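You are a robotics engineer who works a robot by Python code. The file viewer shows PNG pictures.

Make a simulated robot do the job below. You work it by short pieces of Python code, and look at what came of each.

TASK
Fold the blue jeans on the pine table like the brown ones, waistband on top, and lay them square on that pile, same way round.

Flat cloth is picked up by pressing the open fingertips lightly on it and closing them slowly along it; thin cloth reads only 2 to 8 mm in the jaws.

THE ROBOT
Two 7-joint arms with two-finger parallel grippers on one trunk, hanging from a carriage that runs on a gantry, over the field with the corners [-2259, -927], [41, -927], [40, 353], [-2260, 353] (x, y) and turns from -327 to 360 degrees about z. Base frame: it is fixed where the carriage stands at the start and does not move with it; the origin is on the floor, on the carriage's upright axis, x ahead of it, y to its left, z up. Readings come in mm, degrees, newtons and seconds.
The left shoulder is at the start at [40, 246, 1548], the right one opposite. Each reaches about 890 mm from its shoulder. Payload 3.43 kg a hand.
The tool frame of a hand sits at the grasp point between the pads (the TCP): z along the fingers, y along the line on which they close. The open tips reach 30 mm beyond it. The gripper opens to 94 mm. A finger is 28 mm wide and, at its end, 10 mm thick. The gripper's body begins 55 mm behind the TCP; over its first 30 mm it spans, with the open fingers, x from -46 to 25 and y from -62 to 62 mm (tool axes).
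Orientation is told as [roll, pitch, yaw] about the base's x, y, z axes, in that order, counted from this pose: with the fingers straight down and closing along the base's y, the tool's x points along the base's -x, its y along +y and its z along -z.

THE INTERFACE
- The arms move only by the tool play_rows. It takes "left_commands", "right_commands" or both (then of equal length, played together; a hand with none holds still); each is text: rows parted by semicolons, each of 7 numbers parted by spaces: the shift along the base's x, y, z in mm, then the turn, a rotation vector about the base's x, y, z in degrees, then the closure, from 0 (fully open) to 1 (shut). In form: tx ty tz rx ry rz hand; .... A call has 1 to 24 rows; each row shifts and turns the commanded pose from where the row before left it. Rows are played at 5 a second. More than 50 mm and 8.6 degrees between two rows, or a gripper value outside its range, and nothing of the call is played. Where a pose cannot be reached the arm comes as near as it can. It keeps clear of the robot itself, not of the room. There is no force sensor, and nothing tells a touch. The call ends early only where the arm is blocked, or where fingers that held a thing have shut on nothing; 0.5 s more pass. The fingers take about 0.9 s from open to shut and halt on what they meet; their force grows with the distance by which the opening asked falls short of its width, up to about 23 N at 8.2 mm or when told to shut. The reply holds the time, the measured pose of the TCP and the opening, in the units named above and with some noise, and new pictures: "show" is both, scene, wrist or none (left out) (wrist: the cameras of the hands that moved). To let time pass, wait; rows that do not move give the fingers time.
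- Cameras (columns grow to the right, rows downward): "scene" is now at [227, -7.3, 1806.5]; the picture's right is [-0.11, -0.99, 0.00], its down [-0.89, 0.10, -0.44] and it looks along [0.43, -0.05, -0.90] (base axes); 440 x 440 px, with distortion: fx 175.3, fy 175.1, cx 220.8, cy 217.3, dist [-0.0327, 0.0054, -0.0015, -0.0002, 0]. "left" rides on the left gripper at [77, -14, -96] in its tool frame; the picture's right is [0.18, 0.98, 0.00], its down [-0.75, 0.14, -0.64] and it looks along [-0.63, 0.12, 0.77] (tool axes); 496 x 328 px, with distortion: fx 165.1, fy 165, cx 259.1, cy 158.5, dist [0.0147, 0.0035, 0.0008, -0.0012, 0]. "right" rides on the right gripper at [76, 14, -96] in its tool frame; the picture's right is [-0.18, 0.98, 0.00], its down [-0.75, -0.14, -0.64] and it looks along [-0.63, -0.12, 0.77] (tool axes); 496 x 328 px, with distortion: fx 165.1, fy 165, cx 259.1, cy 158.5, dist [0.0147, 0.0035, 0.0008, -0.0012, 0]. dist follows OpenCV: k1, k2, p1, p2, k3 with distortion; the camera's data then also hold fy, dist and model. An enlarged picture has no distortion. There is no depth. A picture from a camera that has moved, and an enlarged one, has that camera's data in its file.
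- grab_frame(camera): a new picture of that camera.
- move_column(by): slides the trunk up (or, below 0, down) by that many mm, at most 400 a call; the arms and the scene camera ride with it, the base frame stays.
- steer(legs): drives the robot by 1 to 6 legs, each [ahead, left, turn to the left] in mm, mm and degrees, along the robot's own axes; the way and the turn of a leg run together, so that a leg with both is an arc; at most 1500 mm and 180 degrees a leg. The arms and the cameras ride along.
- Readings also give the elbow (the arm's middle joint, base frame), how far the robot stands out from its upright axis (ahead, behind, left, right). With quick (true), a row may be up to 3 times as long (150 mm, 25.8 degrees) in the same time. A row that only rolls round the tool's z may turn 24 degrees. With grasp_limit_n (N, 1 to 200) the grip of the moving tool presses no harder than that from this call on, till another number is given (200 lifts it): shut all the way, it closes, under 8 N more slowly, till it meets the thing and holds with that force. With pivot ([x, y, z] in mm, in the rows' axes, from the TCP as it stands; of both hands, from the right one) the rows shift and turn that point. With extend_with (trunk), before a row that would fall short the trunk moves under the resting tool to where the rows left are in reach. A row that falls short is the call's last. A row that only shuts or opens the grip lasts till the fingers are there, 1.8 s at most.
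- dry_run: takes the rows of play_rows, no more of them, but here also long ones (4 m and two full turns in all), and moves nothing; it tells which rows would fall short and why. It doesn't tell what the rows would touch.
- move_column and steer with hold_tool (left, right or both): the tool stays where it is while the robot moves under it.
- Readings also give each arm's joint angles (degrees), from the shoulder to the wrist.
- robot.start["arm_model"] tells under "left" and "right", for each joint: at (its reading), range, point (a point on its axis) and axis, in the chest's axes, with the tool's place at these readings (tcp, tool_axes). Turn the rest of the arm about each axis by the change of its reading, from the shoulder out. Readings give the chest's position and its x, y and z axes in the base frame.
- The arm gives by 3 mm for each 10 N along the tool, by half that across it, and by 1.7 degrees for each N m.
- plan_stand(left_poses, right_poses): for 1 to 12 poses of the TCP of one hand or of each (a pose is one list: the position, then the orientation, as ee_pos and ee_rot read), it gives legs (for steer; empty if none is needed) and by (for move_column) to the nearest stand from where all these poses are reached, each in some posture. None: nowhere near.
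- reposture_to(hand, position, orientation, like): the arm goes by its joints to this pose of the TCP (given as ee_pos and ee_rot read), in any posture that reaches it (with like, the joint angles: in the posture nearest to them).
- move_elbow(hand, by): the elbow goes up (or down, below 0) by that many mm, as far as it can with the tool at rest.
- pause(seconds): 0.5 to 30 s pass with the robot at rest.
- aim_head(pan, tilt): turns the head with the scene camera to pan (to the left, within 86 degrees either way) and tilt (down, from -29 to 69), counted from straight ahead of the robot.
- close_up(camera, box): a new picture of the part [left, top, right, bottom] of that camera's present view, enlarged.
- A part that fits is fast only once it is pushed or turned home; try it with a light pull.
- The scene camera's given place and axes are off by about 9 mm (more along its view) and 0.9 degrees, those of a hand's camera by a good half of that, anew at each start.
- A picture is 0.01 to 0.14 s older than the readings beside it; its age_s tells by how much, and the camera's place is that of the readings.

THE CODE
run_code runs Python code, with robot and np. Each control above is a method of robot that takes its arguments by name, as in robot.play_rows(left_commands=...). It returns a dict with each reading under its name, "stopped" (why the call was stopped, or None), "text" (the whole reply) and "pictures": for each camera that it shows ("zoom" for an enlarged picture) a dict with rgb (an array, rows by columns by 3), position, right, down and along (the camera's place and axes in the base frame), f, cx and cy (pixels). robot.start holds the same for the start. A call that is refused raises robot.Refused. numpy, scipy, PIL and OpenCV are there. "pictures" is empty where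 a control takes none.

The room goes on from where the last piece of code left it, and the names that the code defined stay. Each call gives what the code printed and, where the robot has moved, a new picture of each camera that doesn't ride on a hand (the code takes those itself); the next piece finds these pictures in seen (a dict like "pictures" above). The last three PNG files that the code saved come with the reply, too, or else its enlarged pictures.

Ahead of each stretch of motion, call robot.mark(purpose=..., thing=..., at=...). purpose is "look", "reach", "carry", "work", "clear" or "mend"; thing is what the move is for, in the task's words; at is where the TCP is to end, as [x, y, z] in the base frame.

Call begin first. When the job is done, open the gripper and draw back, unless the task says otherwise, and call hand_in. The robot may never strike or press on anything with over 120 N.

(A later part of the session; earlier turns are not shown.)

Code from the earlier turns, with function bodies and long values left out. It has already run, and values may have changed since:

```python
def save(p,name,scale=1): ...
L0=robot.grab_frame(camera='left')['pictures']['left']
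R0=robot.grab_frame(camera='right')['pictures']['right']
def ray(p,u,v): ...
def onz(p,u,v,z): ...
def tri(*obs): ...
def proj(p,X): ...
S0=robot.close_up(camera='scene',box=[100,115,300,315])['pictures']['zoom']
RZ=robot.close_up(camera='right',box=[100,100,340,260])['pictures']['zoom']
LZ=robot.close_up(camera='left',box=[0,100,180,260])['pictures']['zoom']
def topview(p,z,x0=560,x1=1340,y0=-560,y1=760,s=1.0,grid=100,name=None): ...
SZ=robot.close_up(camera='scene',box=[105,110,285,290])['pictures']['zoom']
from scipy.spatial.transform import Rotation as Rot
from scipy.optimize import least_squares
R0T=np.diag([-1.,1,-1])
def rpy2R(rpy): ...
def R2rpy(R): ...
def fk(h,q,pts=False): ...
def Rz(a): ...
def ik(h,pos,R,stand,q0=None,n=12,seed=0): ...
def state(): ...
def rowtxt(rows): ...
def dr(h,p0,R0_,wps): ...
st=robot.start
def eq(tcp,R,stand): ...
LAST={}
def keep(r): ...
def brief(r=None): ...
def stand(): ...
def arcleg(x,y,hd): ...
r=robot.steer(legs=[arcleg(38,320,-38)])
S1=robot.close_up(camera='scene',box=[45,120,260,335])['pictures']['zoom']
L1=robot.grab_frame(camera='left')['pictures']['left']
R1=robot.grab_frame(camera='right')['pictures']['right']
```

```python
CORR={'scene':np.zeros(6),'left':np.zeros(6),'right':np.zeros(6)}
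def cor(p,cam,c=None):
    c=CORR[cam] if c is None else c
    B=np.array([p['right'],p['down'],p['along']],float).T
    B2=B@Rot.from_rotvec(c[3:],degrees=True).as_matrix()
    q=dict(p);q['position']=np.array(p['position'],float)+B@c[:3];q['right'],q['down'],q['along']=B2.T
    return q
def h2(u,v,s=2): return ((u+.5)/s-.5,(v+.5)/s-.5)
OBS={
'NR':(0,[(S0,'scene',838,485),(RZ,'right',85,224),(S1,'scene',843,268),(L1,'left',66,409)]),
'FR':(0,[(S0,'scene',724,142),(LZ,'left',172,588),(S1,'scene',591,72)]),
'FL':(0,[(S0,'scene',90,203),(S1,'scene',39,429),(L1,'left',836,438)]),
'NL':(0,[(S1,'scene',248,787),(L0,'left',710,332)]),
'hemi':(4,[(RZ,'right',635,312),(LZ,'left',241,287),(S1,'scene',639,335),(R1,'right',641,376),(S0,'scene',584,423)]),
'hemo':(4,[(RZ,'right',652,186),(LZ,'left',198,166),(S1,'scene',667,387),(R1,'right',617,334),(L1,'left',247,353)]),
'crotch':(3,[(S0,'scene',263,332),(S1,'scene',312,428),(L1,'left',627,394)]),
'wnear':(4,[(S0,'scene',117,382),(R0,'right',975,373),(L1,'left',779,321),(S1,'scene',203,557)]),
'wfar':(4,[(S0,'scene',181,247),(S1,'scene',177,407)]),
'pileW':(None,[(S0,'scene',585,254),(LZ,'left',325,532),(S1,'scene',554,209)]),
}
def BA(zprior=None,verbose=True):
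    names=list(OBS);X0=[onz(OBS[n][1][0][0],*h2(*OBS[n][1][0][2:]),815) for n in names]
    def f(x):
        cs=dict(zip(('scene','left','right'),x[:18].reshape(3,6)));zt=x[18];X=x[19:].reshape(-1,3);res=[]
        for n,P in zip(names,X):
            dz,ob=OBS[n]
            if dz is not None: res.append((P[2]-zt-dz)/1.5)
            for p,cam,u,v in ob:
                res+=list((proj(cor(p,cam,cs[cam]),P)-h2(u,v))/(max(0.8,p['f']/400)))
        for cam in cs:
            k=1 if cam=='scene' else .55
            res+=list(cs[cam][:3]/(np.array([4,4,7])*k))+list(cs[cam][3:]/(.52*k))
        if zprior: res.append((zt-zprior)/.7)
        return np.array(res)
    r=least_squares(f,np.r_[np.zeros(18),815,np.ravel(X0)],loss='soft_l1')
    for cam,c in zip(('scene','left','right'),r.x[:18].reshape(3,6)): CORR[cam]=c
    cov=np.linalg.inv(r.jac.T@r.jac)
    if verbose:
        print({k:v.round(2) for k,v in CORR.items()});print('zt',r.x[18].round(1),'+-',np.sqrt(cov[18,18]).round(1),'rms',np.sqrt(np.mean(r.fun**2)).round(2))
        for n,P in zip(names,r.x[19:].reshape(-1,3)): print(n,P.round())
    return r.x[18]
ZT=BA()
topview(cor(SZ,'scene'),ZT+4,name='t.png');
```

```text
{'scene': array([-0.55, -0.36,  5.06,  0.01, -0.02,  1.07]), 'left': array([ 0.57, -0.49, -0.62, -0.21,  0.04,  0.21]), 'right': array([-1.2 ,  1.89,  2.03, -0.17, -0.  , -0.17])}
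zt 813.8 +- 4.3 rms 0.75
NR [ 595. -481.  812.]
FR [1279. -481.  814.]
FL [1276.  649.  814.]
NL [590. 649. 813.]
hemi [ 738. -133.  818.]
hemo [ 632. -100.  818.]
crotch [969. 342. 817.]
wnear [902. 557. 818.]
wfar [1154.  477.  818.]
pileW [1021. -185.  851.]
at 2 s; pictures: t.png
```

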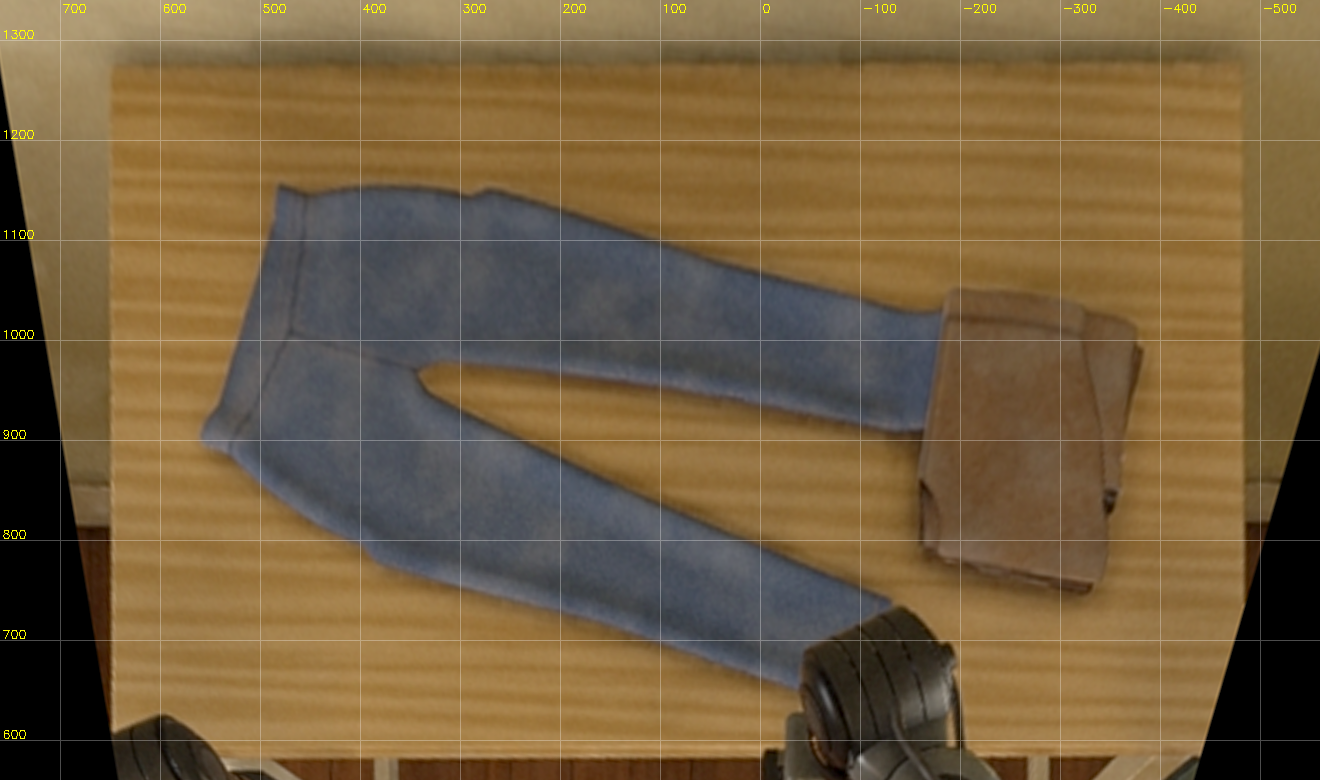

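```python
from scipy.spatial.transform import Slerp
from scipy.interpolate import PchipInterpolator
def meas(h): return np.array(LAST[h+'_ee_pos'],float),rpy2R(LAST[h+'_ee_rot'])
CMD={}
def sync(h,g=None):
    p,R=meas(h);CMD[h]=[p,R,CMD[h][2] if (g is None and h in CMD) else (g or 0.)]
sync('left');sync('right')
def ori(yaw,tilt=0,az=None):
    # yaw about vertical; then fingers lean by tilt so that they point toward azimuth az (default: yaw)
    az=yaw if az is None else az
    ax=np.array([np.sin(np.radians(az)),-np.cos(np.radians(az)),0])
    return Rot.from_rotvec(ax*tilt,degrees=True).as_matrix()@Rz(yaw)@R0T
def G(mm): return float(np.clip(1-mm/94.,0,1))
def path(h,wps,n,ease=True):
    # wps: list of (pos,R,grip[,t]) -> n sampled poses along a smooth curve
    K=[tuple(CMD[h])]+[(np.array(w[0],float),w[1],w[2]) for w in wps]
    if all(len(w)>3 for w in wps): T=np.array([0]+[w[3] for w in wps],float)
    else:
        d=[max(np.linalg.norm(b[0]-a[0]),5*np.degrees(Rot.from_matrix(b[1]@a[1].T).magnitude()),1e-3) for a,b in zip(K,K[1:])]
        T=np.r_[0,np.cumsum(d)]
    T=T/T[-1];u=np.arange(1,n+1)/n
    if ease: u=0.5*u+0.5*(3*u*u-2*u**3)
    u=np.clip(u,0,1)
    P=PchipInterpolator(T,np.array([k[0] for k in K]))(u)
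    Rs=Slerp(T,Rot.from_matrix([k[1] for k in K]))(u).as_matrix()
    g=np.interp(u,T,[k[2] for k in K])
    return list(zip(P,Rs,g))
def torows(h,ps):
    p,R,_=CMD[h];rows=[]
    for q,Rq,g in ps:
        rows.append(list(q-p)+list(Rot.from_matrix(Rq@R.T).as_rotvec(degrees=True))+[float(np.clip(g,0,1))]);p,R=q,Rq
    return rows
def play(left=None,right=None,dry=False,**kw):
    D={h:ps for h,ps in(('left',left),('right',right)) if ps is not None}
    rows={h:torows(h,ps) for h,ps in D.items()}
    for h,rr in rows.items():
        a=np.array(rr);ms,mr=np.linalg.norm(a[:,:3],axis=1).max(),np.linalg.norm(a[:,3:6],axis=1).max()
        if dry: print(h,'max step',round(ms,1),round(mr,1))
    n=len(next(iter(rows.values())))
    if dry:
        k=int(np.ceil(n/24));idx=list(range(k-1,n,k))
        if idx[-1]!=n-1: idx[-1]=n-1
        print(robot.dry_run(**{h+'_commands':rowtxt(torows(h,[D[h][i] for i in idx])) for h in D})['text']);return
    for i in range(0,n,24):
        r=robot.play_rows(**{h+'_commands':rowtxt(rr[i:i+24]) for h,rr in rows.items()},**kw);keep(r)
        for h in D: CMD[h]=list(D[h][min(i+24,n)-1])
        if r['stopped']:
            print('STOPPED',r['text'])
            for h in D: sync(h)
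            break
    return r
def err():
    for h in('left','right'):
        p,R=meas(h);print(h,'meas-cmd',(p-CMD[h][0]).round(1),Rot.from_matrix(R@CMD[h][1].T).as_rotvec(degrees=True).round(1),'gap',LAST[h+'_finger_gap'])
pl=path('left',[([735,375,1010],ori(-107),G(60))],12)
pr=path('right',[([540,-45,1020],ori(-17,28),G(45))],12)
play(pl,pr,dry=True)
s=(36,320,-37.3,1180)
print(ik('left',[795,365,845],ori(-107),s,q0=LAST['left_joint angles'],n=1),ik('right',[645,-75,848],ori(-17,30),s,q0=LAST['right_joint angles'],n=1))
print(ik('left',[625,390,850],ori(-90),s,q0=LAST['left_joint angles'],n=1),ik('left',[920,590,848],ori(0,20),s,q0=LAST['left_joint angles'],n=1))
```

```text
left max step 17.2 7.2
right max step 19.6 3.6
every row is in reach
[(0.0, array([  39.,   14.,   27.,   69.,  -20., -110.,  -80.]))] [(0.0, array([ 52., -16., -20.,  43.,  -7., -66.,  13.]))]
[(52.2, array([   7.,    3.,   23.,  113.,    0., -113.,  -76.]))] [(0.0, array([ 43.,  32.,  35.,  48.,   7., -80., -17.]))]
at 2 s; pictures: scene
```

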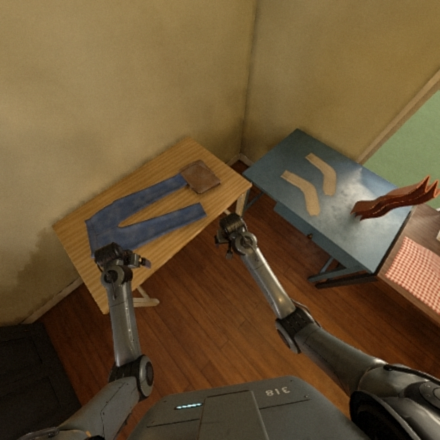

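```python
robot.mark(purpose='reach',thing='blue jeans',at=[797,365,842])
pl=path('left',[([745,372,1015],ori(-107),G(56))],12)
pr=path('right',[([540,-45,1025],ori(-17,33),G(40))],12)
play(pl,pr);brief();err()
brief(robot.move_column(by=-210,hold_tool='both'));err()
brief(robot.move_column(by=-88))
sync('left');sync('right')
L2=robot.grab_frame(camera='left')['pictures']['left']
R2=robot.grab_frame(camera='right')['pictures']['right']
save(L2,'l.png',2);save(R2,'r.png',2)
```

```text
stopped: None | t 5.2
left [745.6, 372.8, 1015.0] [-0.4, -0.1, -106.9] gap 56.2 q [25.7, 14.1, 23.0, 56.1, -23.8, -85.1, -72.7] elb [408.0, 466.0, 1267.0]
right [540.0, -45.7, 1025.6] [0.0, -32.7, -16.8] gap 40.2 q [27.7, -5.4, -32.0, 56.2, -4.5, -50.3, 17.7] elb [91.0, 31.0, 1263.0]
chest [36.3, 321.1, 1548.0] hd -37.3 [36.8, 322.0, -37.4] head [-6.2, 64.1]
left meas-cmd [0.6 0.8 0. ] [0.  0.4 0.1] gap 56.2
right meas-cmd [ 0.  -0.7  0.6] [0.1 0.3 0.2] gap 40.2
stopped: None | t 8.3
left [745.5, 372.1, 1015.8] [0.0, -0.1, -106.9] gap 56.2 q [30.8, 7.5, 32.3, 80.9, -26.5, -113.2, -76.6] elb [408.0, 424.0, 1104.0]
right [540.7, -45.3, 1025.6] [0.0, -32.8, -16.9] gap 40.2 q [27.9, -6.7, -25.2, 81.8, -10.8, -76.9, 18.0] elb [96.0, 33.0, 1095.0]
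chest [36.4, 321.0, 1377.4] hd -37.3 [36.8, 322.0, -37.4] head [-6.2, 64.1]
left meas-cmd [0.5 0.1 0.8] [-0.1  0.   0.1] gap 56.2
right meas-cmd [ 0.7 -0.3  0.6] [0.1 0.2 0.1] gap 40.2
stopped: None | t 10.0
left [745.3, 372.3, 928.0] [-0.1, -0.1, -106.9] gap 56.2 q [30.7, 7.6, 32.1, 81.1, -26.0, -113.3, -76.9] elb [408.0, 424.0, 1015.0]
right [540.3, -45.2, 938.0] [0.0, -32.8, -16.9] gap 40.2 q [27.9, -6.8, -25.1, 82.0, -10.9, -77.1, 18.0] elb [96.0, 33.0, 1006.0]
chest [36.5, 321.0, 1288.7] hd -37.3 [36.8, 321.9, -37.4] head [-6.2, 64.1]
at 10 s; pictures: scene, l.png, r.png
```

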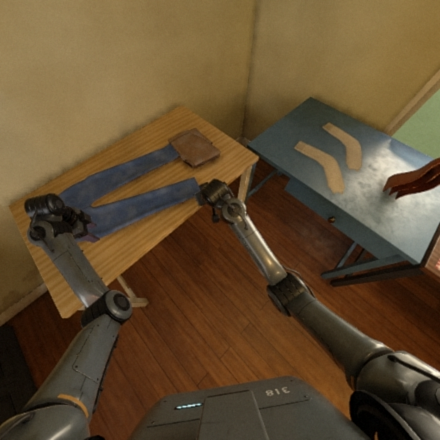

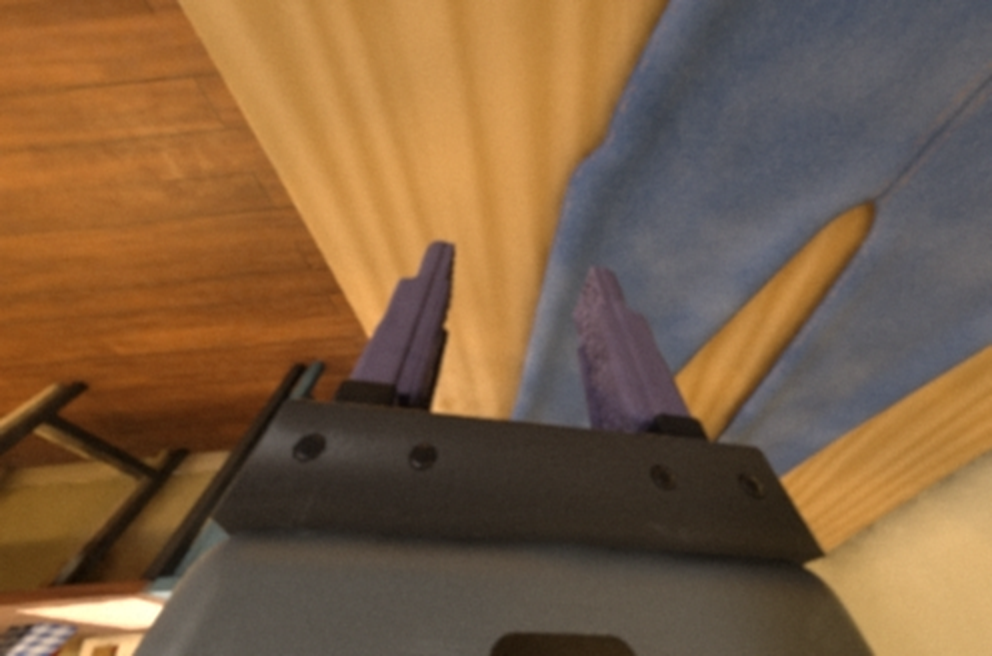

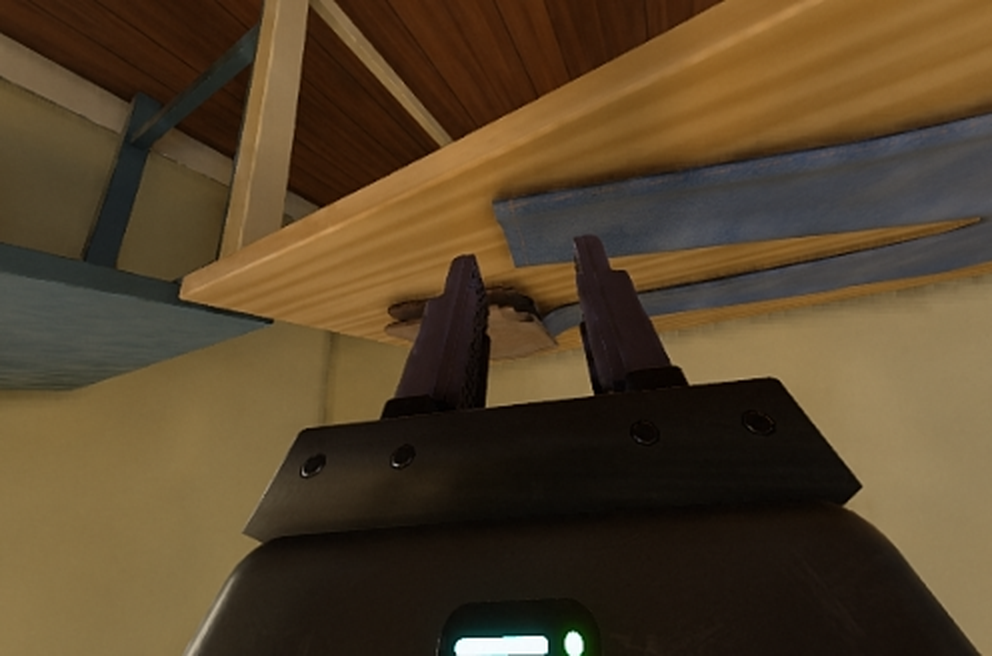

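```python
OBS['crotch'][1].extend([(L2,'left',872,204),(R2,'right',983,220)])
OBS['hemo'][1].append((R2,'right',493,203));OBS['hemi'][1].append((R2,'right',516,266));OBS['NR'][1].append((R2,'right',180,294))
ZT=BA()
print('hip',onz(cor(L2,'left'),*h2(573,176),ZT+4).round(),onz(cor(L2,'left'),*h2(540,290),ZT+4).round())
z=robot.close_up(camera='right',box=[225,85,315,145])['pictures']['zoom'];save(z,'r.png',2)
z=robot.close_up(camera='right',box=[225,130,315,190])['pictures']['zoom'];save(z,'r2.png',2)
ZP1=robot.close_up(camera='scene',box=[158,112,232,186])['pictures']['zoom'];save(ZP1,'s.png',2)
```

```text
{'scene': array([-0.02, -0.64,  3.99, -0.03, -0.01,  0.99]), 'left': array([ 1.97, -1.67,  1.04, -0.08,  0.1 ,  0.17]), 'right': array([-1.95,  2.42,  3.83,  0.04,  0.06, -0.14])}
zt 808.3 +- 3.1 rms 0.79
NR [ 597. -486.  805.]
FR [1284. -483.  808.]
FL [1280.  653.  808.]
NL [590. 653. 808.]
hemi [ 740. -134.  813.]
hemo [ 633. -101.  813.]
crotch [972. 342. 810.]
wnear [904. 560. 813.]
wfar [1157.  480.  812.]
pileW [1025. -187.  845.]
hip [782. 383. 812.] [756. 300. 812.]
at 10 s; pictures: r.png, r2.png, s.png
```

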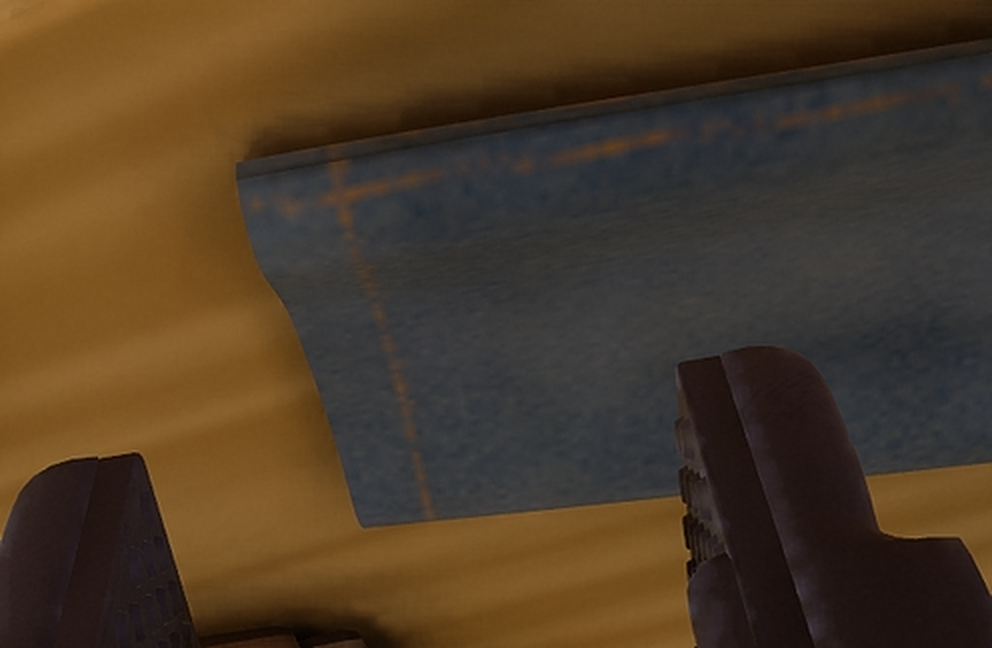

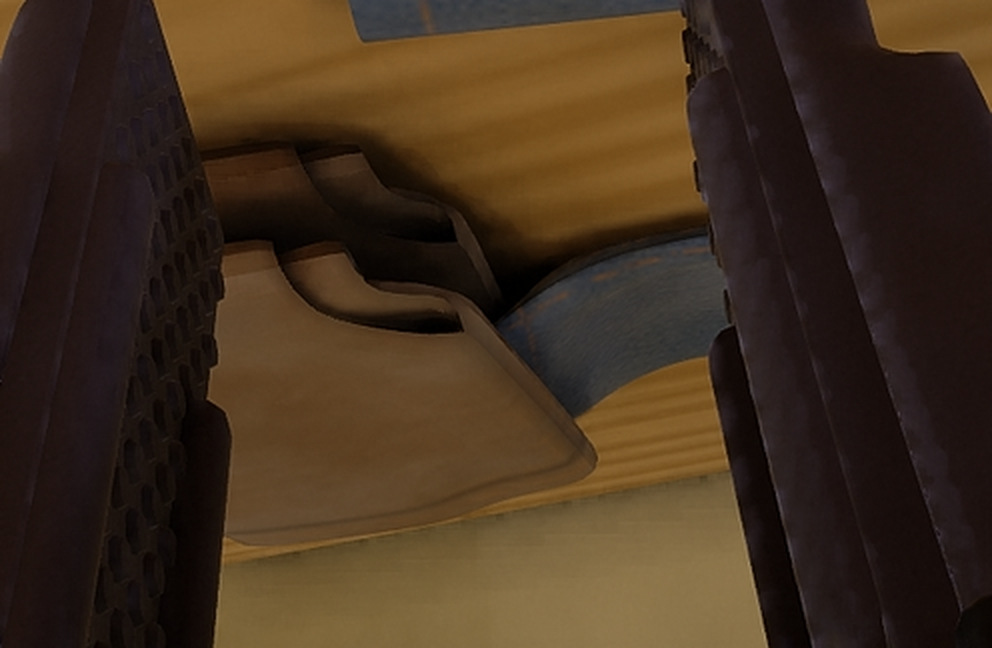

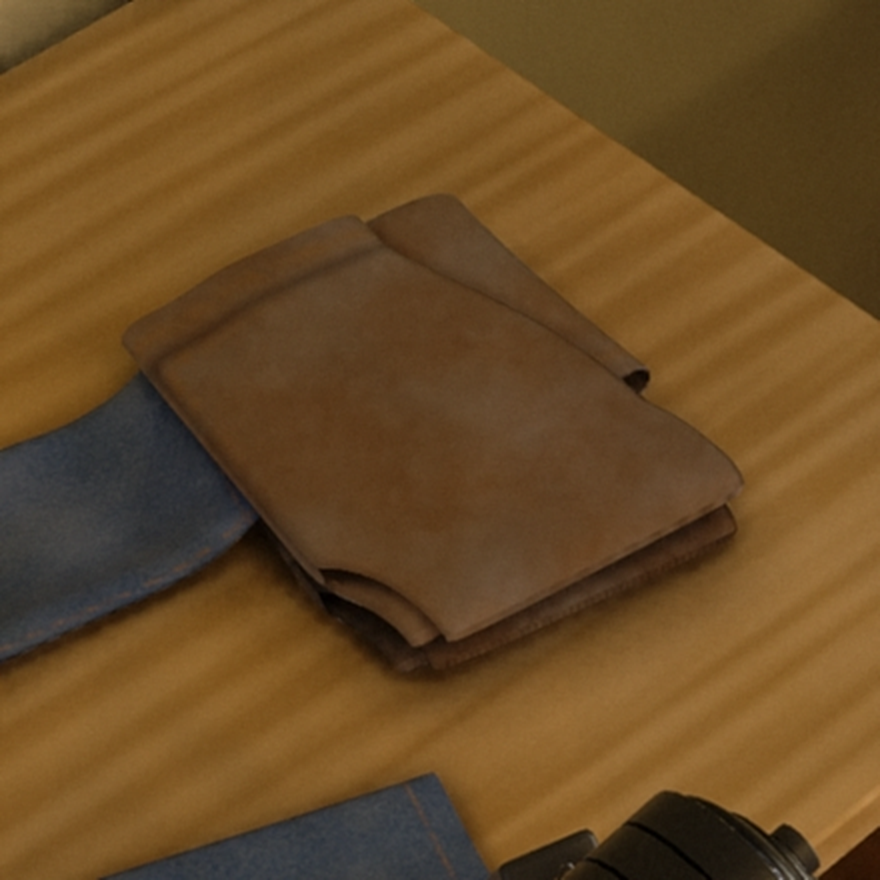

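```python
brief(robot.move_column(by=-52));sync('left');sync('right')
RL=ori(-107);RR=ori(-17,37)
pl=path('left',[([795,360,868],RL,G(56)),([800,359,843],RL,G(56))],9)
pr=path('right',[([645,-57,878],RR,G(40)),([661,-58,846],RR,G(40))],9)
play(pl,pr,dry=True)
play(pl,pr);brief();err()
def wr(h,name=None,box=None,s=2):
    p=robot.close_up(camera=h,box=box)['pictures']['zoom'] if box else robot.grab_frame(camera=h)['pictures'][h]
    q=dict(p);q['rgb']=np.clip(255*(np.asarray(p['rgb'])/255.)**0.8,0,255)
    save(q,name or h[0]+'.png',s);return cor(p,h)
L3=wr('left',box=[180,70,360,190]);R3=wr('right',box=[180,70,360,190])
```

```text
stopped: None | t 11.2
left [745.8, 372.0, 875.3] [-0.1, -0.1, -107.0] gap 56.2 q [30.8, 7.5, 32.4, 80.7, -26.9, -113.2, -76.3] elb [408.0, 423.0, 964.0]
right [540.7, -45.0, 885.8] [0.0, -32.8, -16.9] gap 40.2 q [27.9, -6.6, -25.3, 81.9, -11.2, -76.9, 18.5] elb [95.0, 31.9, 955.0]
chest [36.6, 321.0, 1237.3] hd -37.3 [36.8, 321.9, -37.4] head [-6.2, 64.1]
left max step 11.2 0.0
right max step 19.8 0.8
every row is in reach
stopped: None | t 13.5
left [799.4, 359.5, 842.7] [-0.1, -0.1, -107.0] gap 56.2 q [37.7, 14.9, 26.0, 60.3, -25.0, -101.3, -74.4] elb [454.0, 439.0, 998.0]
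right [660.7, -57.9, 845.6] [0.3, -37.0, -17.2] gap 40.2 q [50.7, -16.7, -26.6, 33.7, -5.0, -48.9, 17.5] elb [197.0, 28.0, 1056.0]
chest [36.4, 321.1, 1237.3] hd -37.3 [36.8, 322.0, -37.4] head [-6.2, 64.1]
left meas-cmd [-0.6  0.5 -0.3] [-0.1  0.1 -0. ] gap 56.2
right meas-cmd [-0.3  0.1 -0.4] [ 0.2 -0.1 -0. ] gap 40.2
at 13 s; pictures: scene, l.png, r.png
```

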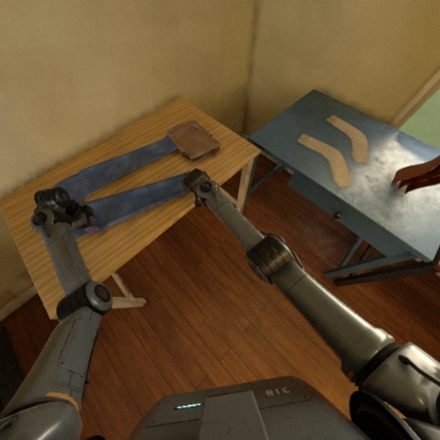

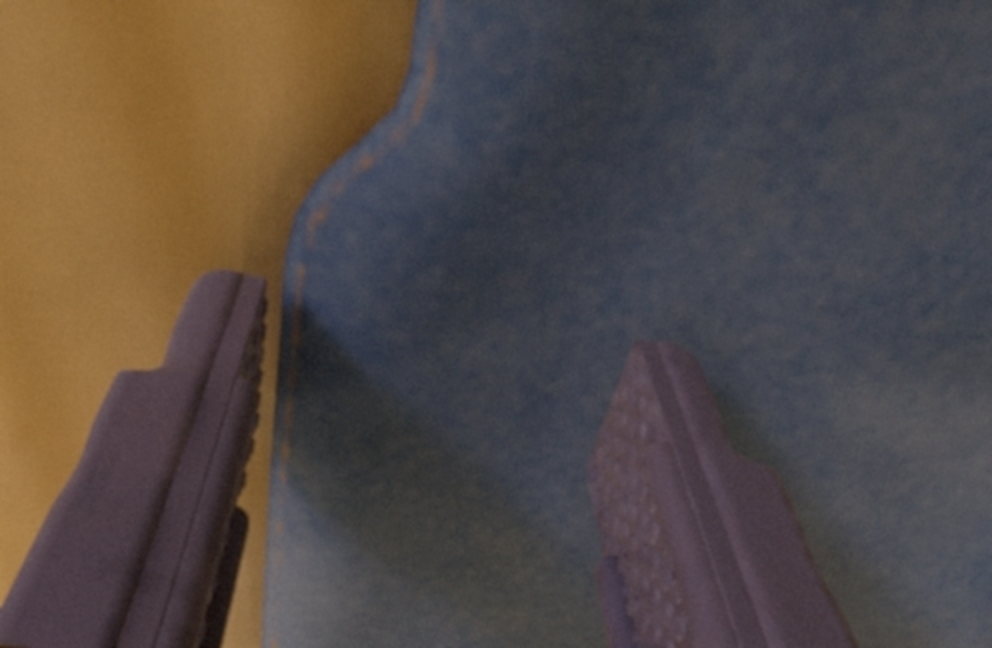

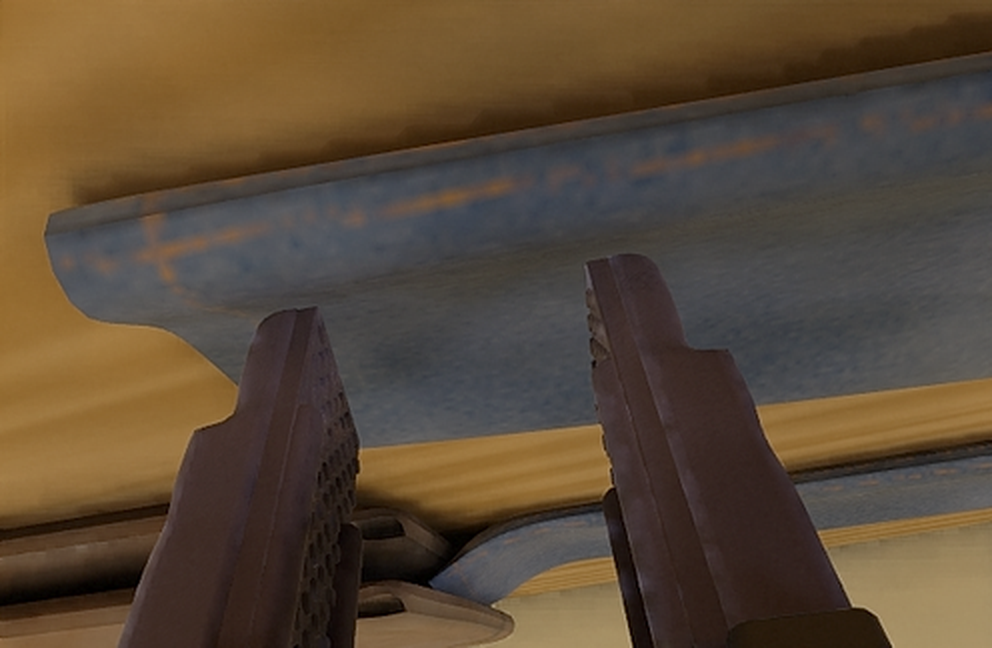

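```python
def shift(h,d,n=2,g=None,R=None,ease=False):
    p,R_,g_=CMD[h];return path(h,[(p+np.array(d,float),R_ if R is None else R,g_ if g is None else g)],n,ease=ease)
play(shift('left',[0,0,-5]),shift('right',[0,0,-5]));err();print(LAST['left_ee_pos'],LAST['right_ee_pos'])
L3=wr('left',box=[180,70,360,190]);R3=wr('right',box=[180,70,360,190])
```

```text
left meas-cmd [-0.9  0.3 -0.4] [-0.1  0.1 -0. ] gap 56.2
right meas-cmd [-0.4  0.  -1.1] [ 0.3 -0.1  0. ] gap 40.2
[799.1, 359.3, 837.6] [660.6, -58.0, 839.9]
at 14 s; pictures: scene, l.png, r.png
```

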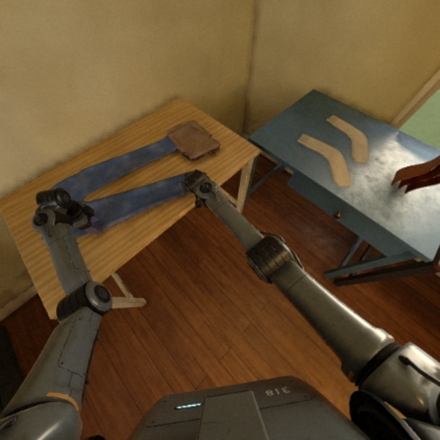

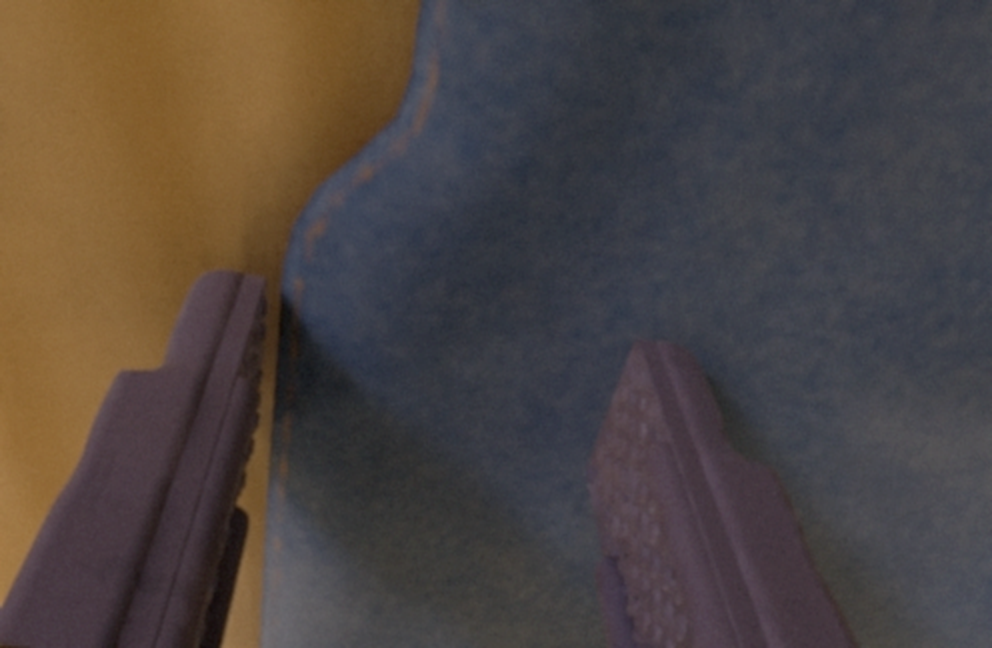

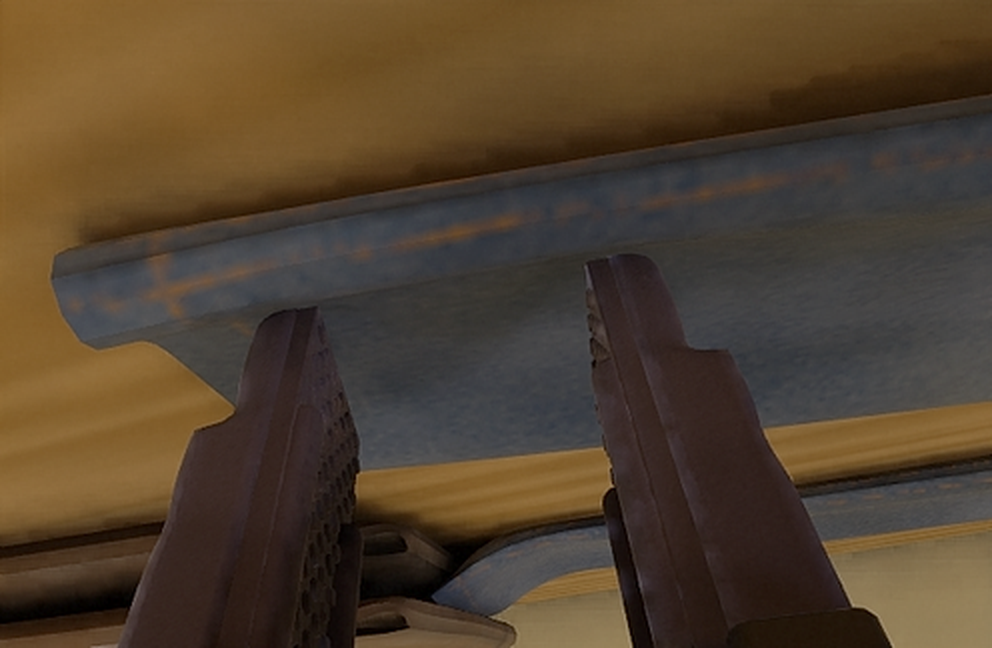

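```python
play(shift('left',[0,0,-4]),shift('right',[0,0,-4]));err();print(LAST['left_ee_pos'],LAST['right_ee_pos'])
L3=wr('left',box=[180,70,360,190]);R3=wr('right',box=[180,70,360,190])
```

```text
left meas-cmd [-0.1  0.7  0.1] [-0.1  0.  -0. ] gap 56.2
right meas-cmd [-0.4  0.  -0.8] [ 0.2 -0.1 -0. ] gap 40.2
[799.9, 359.7, 834.1] [660.6, -58.0, 836.2]
at 15 s; pictures: scene, l.png, r.png
```

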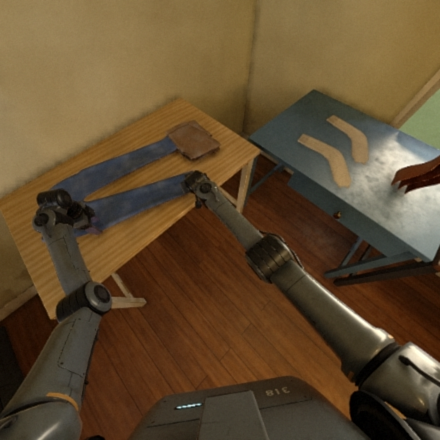

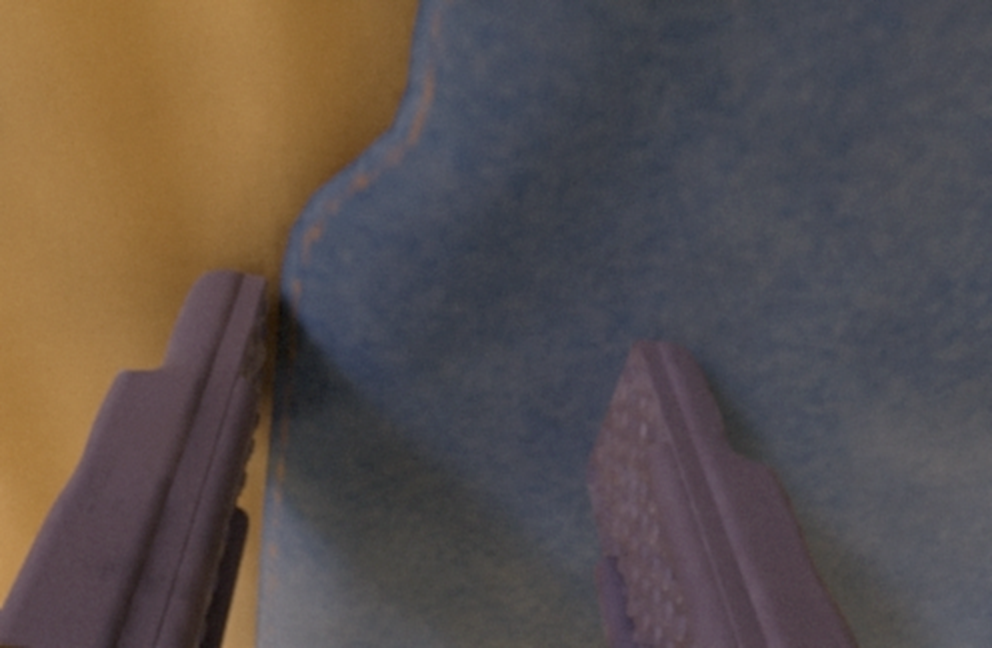

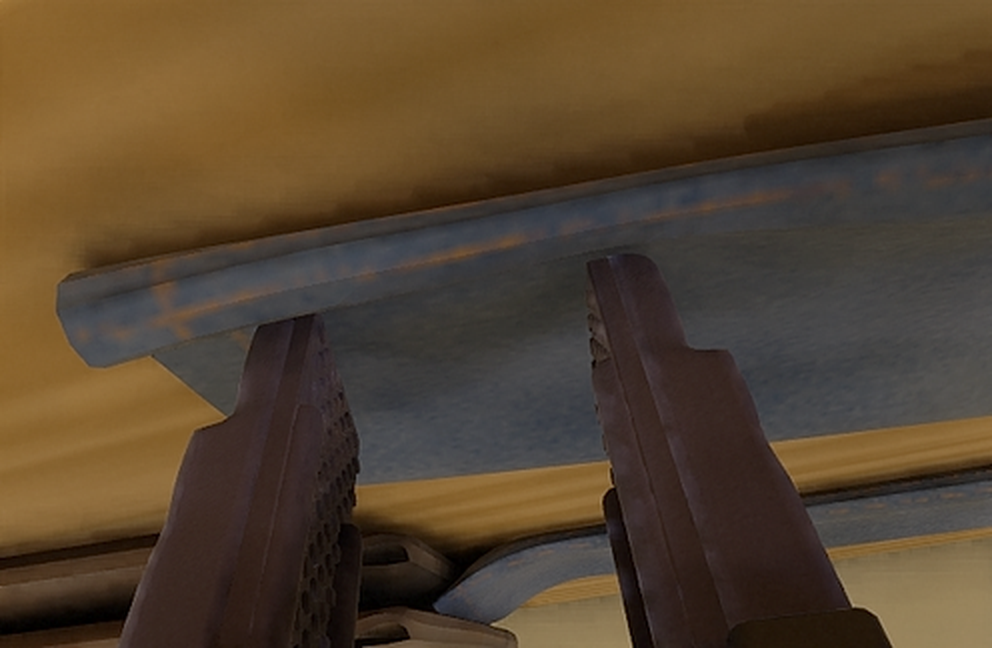

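```python
play(shift('left',[0,0,-3]),shift('right',[0,0,-3]));err();print(LAST['left_ee_pos'],LAST['right_ee_pos'])
L3b=wr('left',box=[180,70,360,190]);R3b=wr('right',box=[180,70,360,190])
```

```text
left meas-cmd [0.4 0.4 2. ] [-0.1 -0.1  0. ] gap 55.8
right meas-cmd [ 0.2 -0.1  1.2] [ 0.2 -0.2 -0. ] gap 40.2
[800.4, 359.4, 833.0] [661.2, -58.1, 835.2]
at 15 s; pictures: scene, l.png, r.png
```

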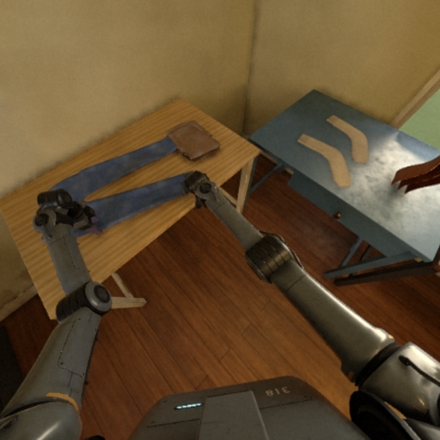

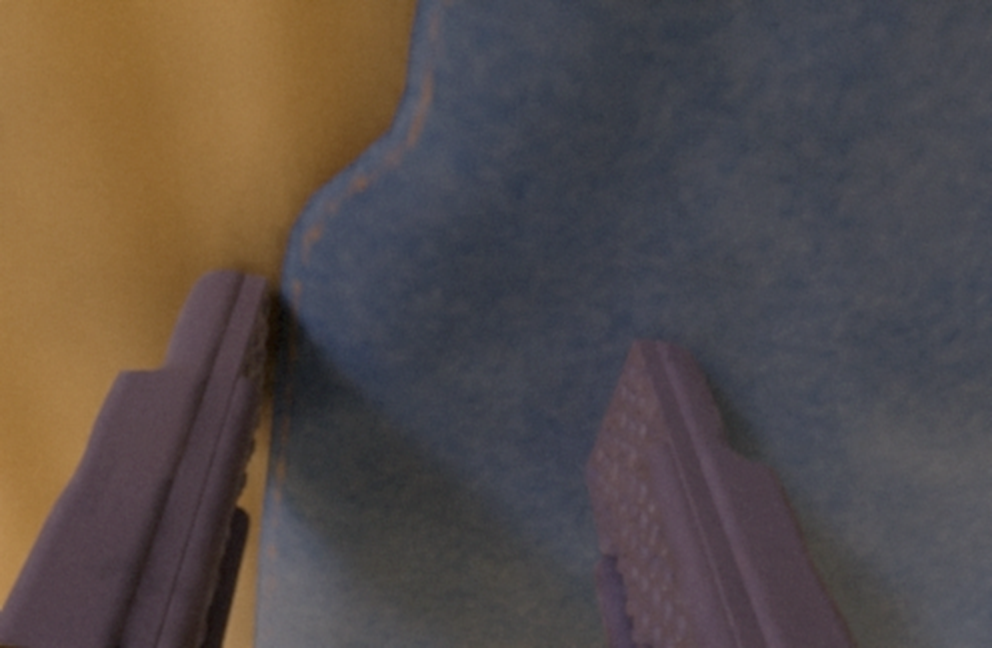

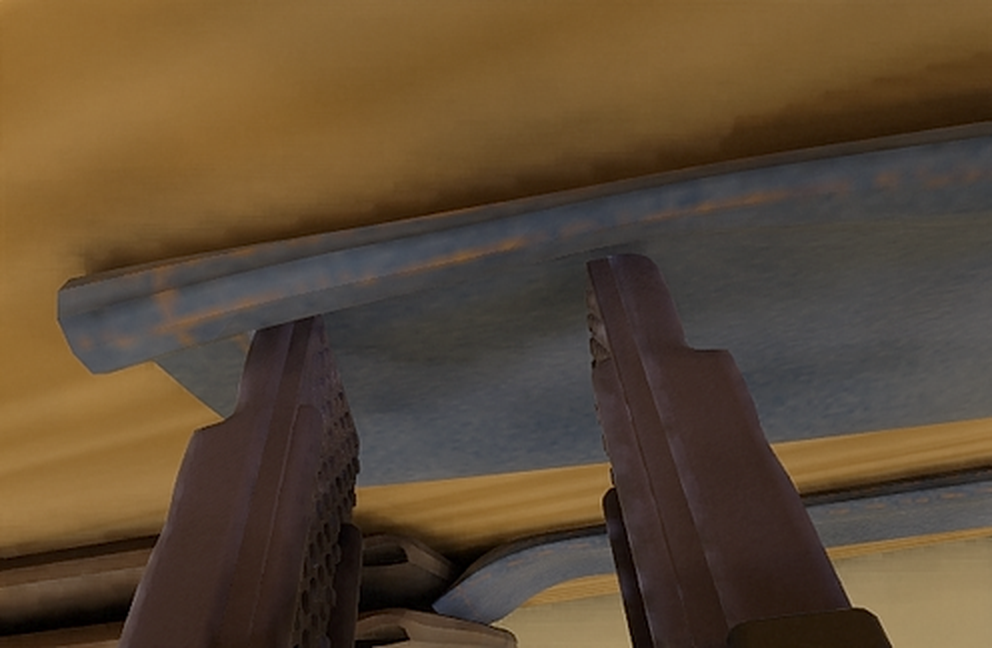

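```python
ZT=803
play(shift('left',[0,0,0],n=8,g=1.0)+[(CMD['left'][0],CMD['left'][1],1.0)]*2);err();print(LAST['left_ee_pos'],LAST['right_ee_pos'])
L3b=wr('left',box=[150,50,390,210])
OBS['hemo']=(9,OBS['hemo'][1]);OBS['hemi']=(7,OBS['hemi'][1]);OBS['wnear']=(9,OBS['wnear'][1]);OBS['wfar']=(9,OBS['wfar'][1]);OBS['crotch']=(6,OBS['crotch'][1])
BA(zprior=803)
```

```text
left meas-cmd [ 1.3 -0.4  2.4] [-0.2 -0.2 -0.2] gap 7.4
right meas-cmd [ 0.7 -0.2  1.1] [ 0.3 -0.2  0.1] gap 40.2
[801.3, 358.6, 833.4] [661.7, -58.2, 835.1]
{'scene': array([-0.02, -0.26,  2.66, -0.04,  0.02,  0.99]), 'left': array([ 1.26, -2.17,  1.71,  0.04,  0.17,  0.14]), 'right': array([-2.02,  1.31,  4.08,  0.06,  0.06, -0.14])}
zt 803.1 +- 0.7 rms 0.73
NR [ 598. -489.  801.]
FR [1290. -487.  803.]
FL [1285.  656.  803.]
NL [591. 656. 803.]
hemi [ 741. -134.  811.]
hemo [ 633. -101.  812.]
crotch [972. 342. 809.]
wnear [903. 560. 813.]
wfar [1157.  480.  812.]
pileW [1027. -188.  842.]
at 24 s; pictures: scene, l.png
```

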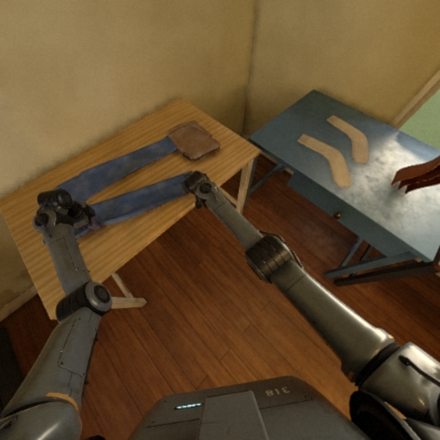

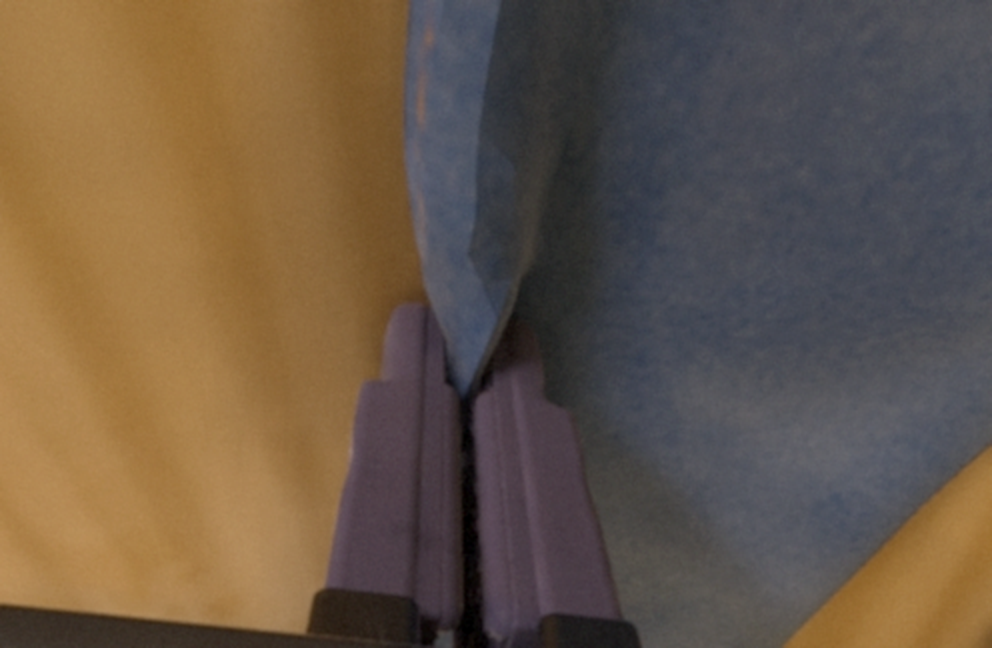

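```python
def tcp_from(tip,R,off=(0,0,30)): return np.array(tip,float)-R@np.array(off,float)
cR=CMD['right'][0]+CMD['right'][1]@np.array([13,0,30]);print(cR)
robot.mark(purpose='work',thing='blue jeans',at=[650,377,842])
Ra,Rb,Rc=ori(-106),ori(-97,5,0),ori(-88,10,0)
pl=path('left',[(tcp_from([792,362,811],Ra),Ra,1,.12),(tcp_from([727,373,812],Rb),Rb,1,.55),(tcp_from([652,377,810],Rc),Rc,1,1)],16)
Rb2,Rc2=ori(-8,37),ori(2,37)
pr=path('right',[(tcp_from([654,-63,cR[2]],Rb2,(13,0,30)),Rb2,G(40),.55),(tcp_from([640,-66,cR[2]],Rc2,(13,0,30)),Rc2,G(40),1)],16)
play(pl,pr,dry=True)
play(pl,pr);brief();err()
def top(name='t.png',box=None,z=None,**kw):
    p=robot.grab_frame(camera='scene')['pictures']['scene']
    x0,x1,y0,y1=kw.get('x0',560),kw.get('x1',1200),kw.get('y0',-420),kw.get('y1',700)
    kw.update(x0=x0,x1=x1,y0=y0,y1=y1);z=z or ZT+8
    if box is None:
        uv=proj(cor(p,'scene'),np.array([[x,y,z] for x in(x0,x1) for y in(y0,y1)]))
        lo=np.clip(uv.min(0),0,439);hi=np.clip(uv.max(0),0,439);box=[int(lo[0]),int(lo[1]),int(hi[0]),int(hi[1])]
    q=cor(robot.close_up(camera='scene',box=box)['pictures']['zoom'],'scene')
    topview(q,z,name=name,**kw);return q
T=top();L4=wr('left');R4=wr('right')
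```

```text
[668.33695089 -60.243131   802.2173394 ]
left max step 14.0 1.9
right max step 2.4 1.7
every row is in reach
stopped: None | t 27.5
left [647.1, 376.1, 840.2] [10.3, -0.6, -88.1] gap 7.4 q [8.2, -0.4, 27.5, 107.4, -21.6, -105.4, -57.8] elb [285.0, 456.0, 906.0]
right [632.6, -65.9, 835.0] [-0.1, -37.4, 1.9] gap 40.2 q [46.6, -10.6, -19.9, 41.3, -25.5, -48.4, 9.7] elb [170.0, 1.0, 1031.0]
chest [36.6, 320.8, 1237.3] hd -37.3 [36.8, 322.0, -37.4] head [-6.2, 64.1]
left meas-cmd [ 0.3 -0.9  0.7] [-0.2 -0.3 -0.1] gap 7.4
right meas-cmd [0.3 0.4 1. ] [-0.1 -0.4 -0.2] gap 40.2
at 28 s; pictures: scene, t.png, l.png, r.png
```

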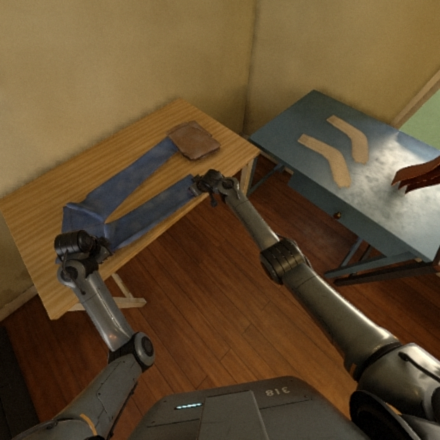

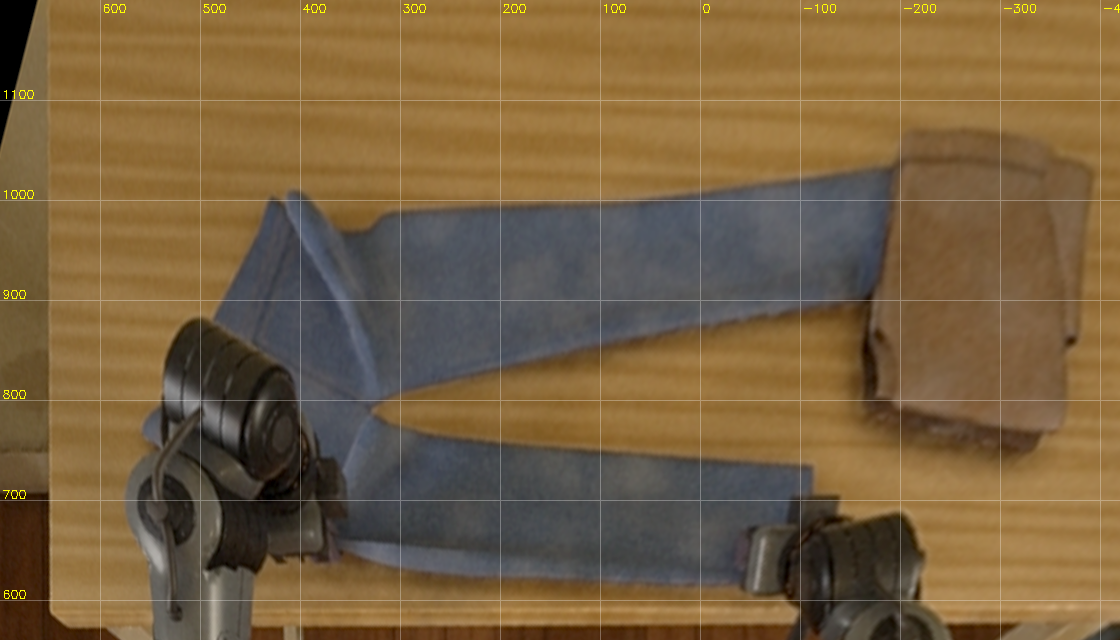

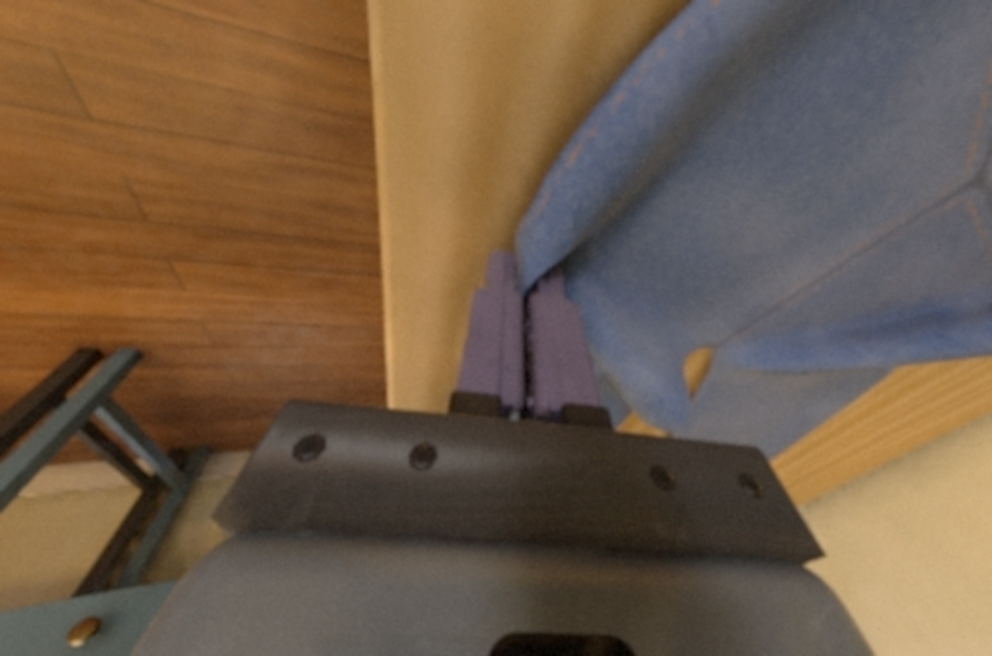

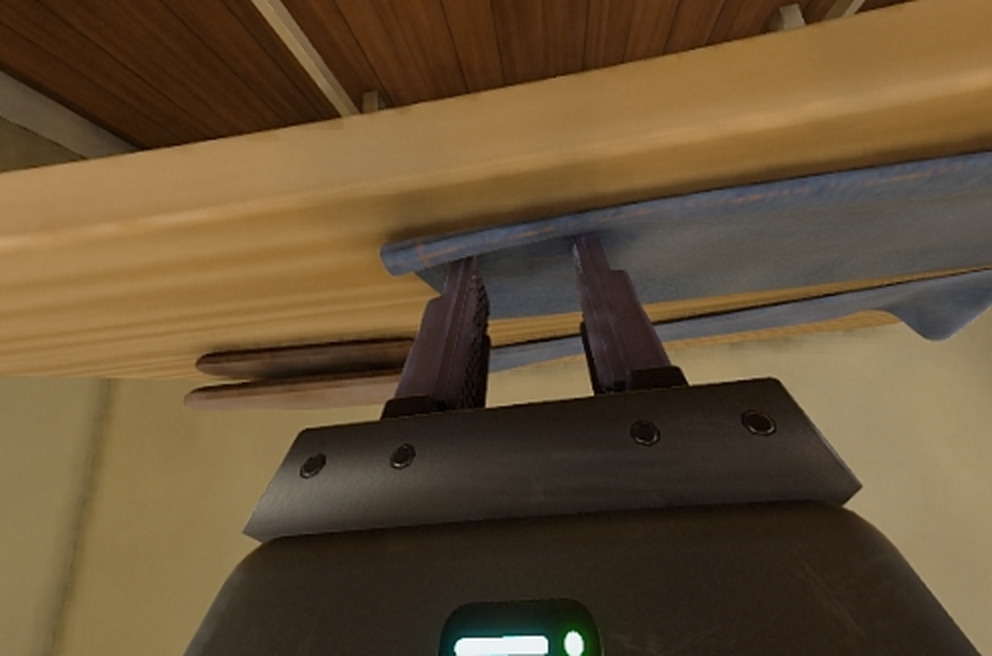

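```python
print('crotch',onz(L4,*h2(714,348),ZT+6).round(),'seam/band',onz(L4,*h2(980,183),ZT+6).round())
robot.mark(purpose='clear',thing='blue jeans',at=[640,400,900])
p,R,_=CMD['left']
pl=path('left',[(p+[-12,0,0],R,G(30),.25),(p+[-27,0,6],R,G(62),.5),(p+[-25,8,45],R,G(70),.75),([660,430,915],ori(-100,5,0),G(75),1)],10,ease=False)
play(pl);
L4=wr('left');T=top();brief()
```

```text
crotch [795. 332. 809.] seam/band [862. 446. 809.]
stopped: None | t 30.2
left [626.9, 391.7, 892.6] [8.9, 0.4, -90.9] gap 73.7 q [6.1, 5.3, 20.8, 116.3, 0.1, -115.4, -74.7] elb [294.0, 487.0, 905.0]
right [632.2, -66.5, 834.9] [-0.1, -37.3, 1.9] gap 40.2 q [46.5, -10.6, -19.9, 41.5, -25.6, -48.7, 9.8] elb [170.0, 1.0, 1030.0]
chest [36.7, 320.9, 1236.5] hd -37.3 [36.8, 322.0, -37.4] head [-6.2, 64.1]
at 30 s; pictures: scene, l.png, t.png
```

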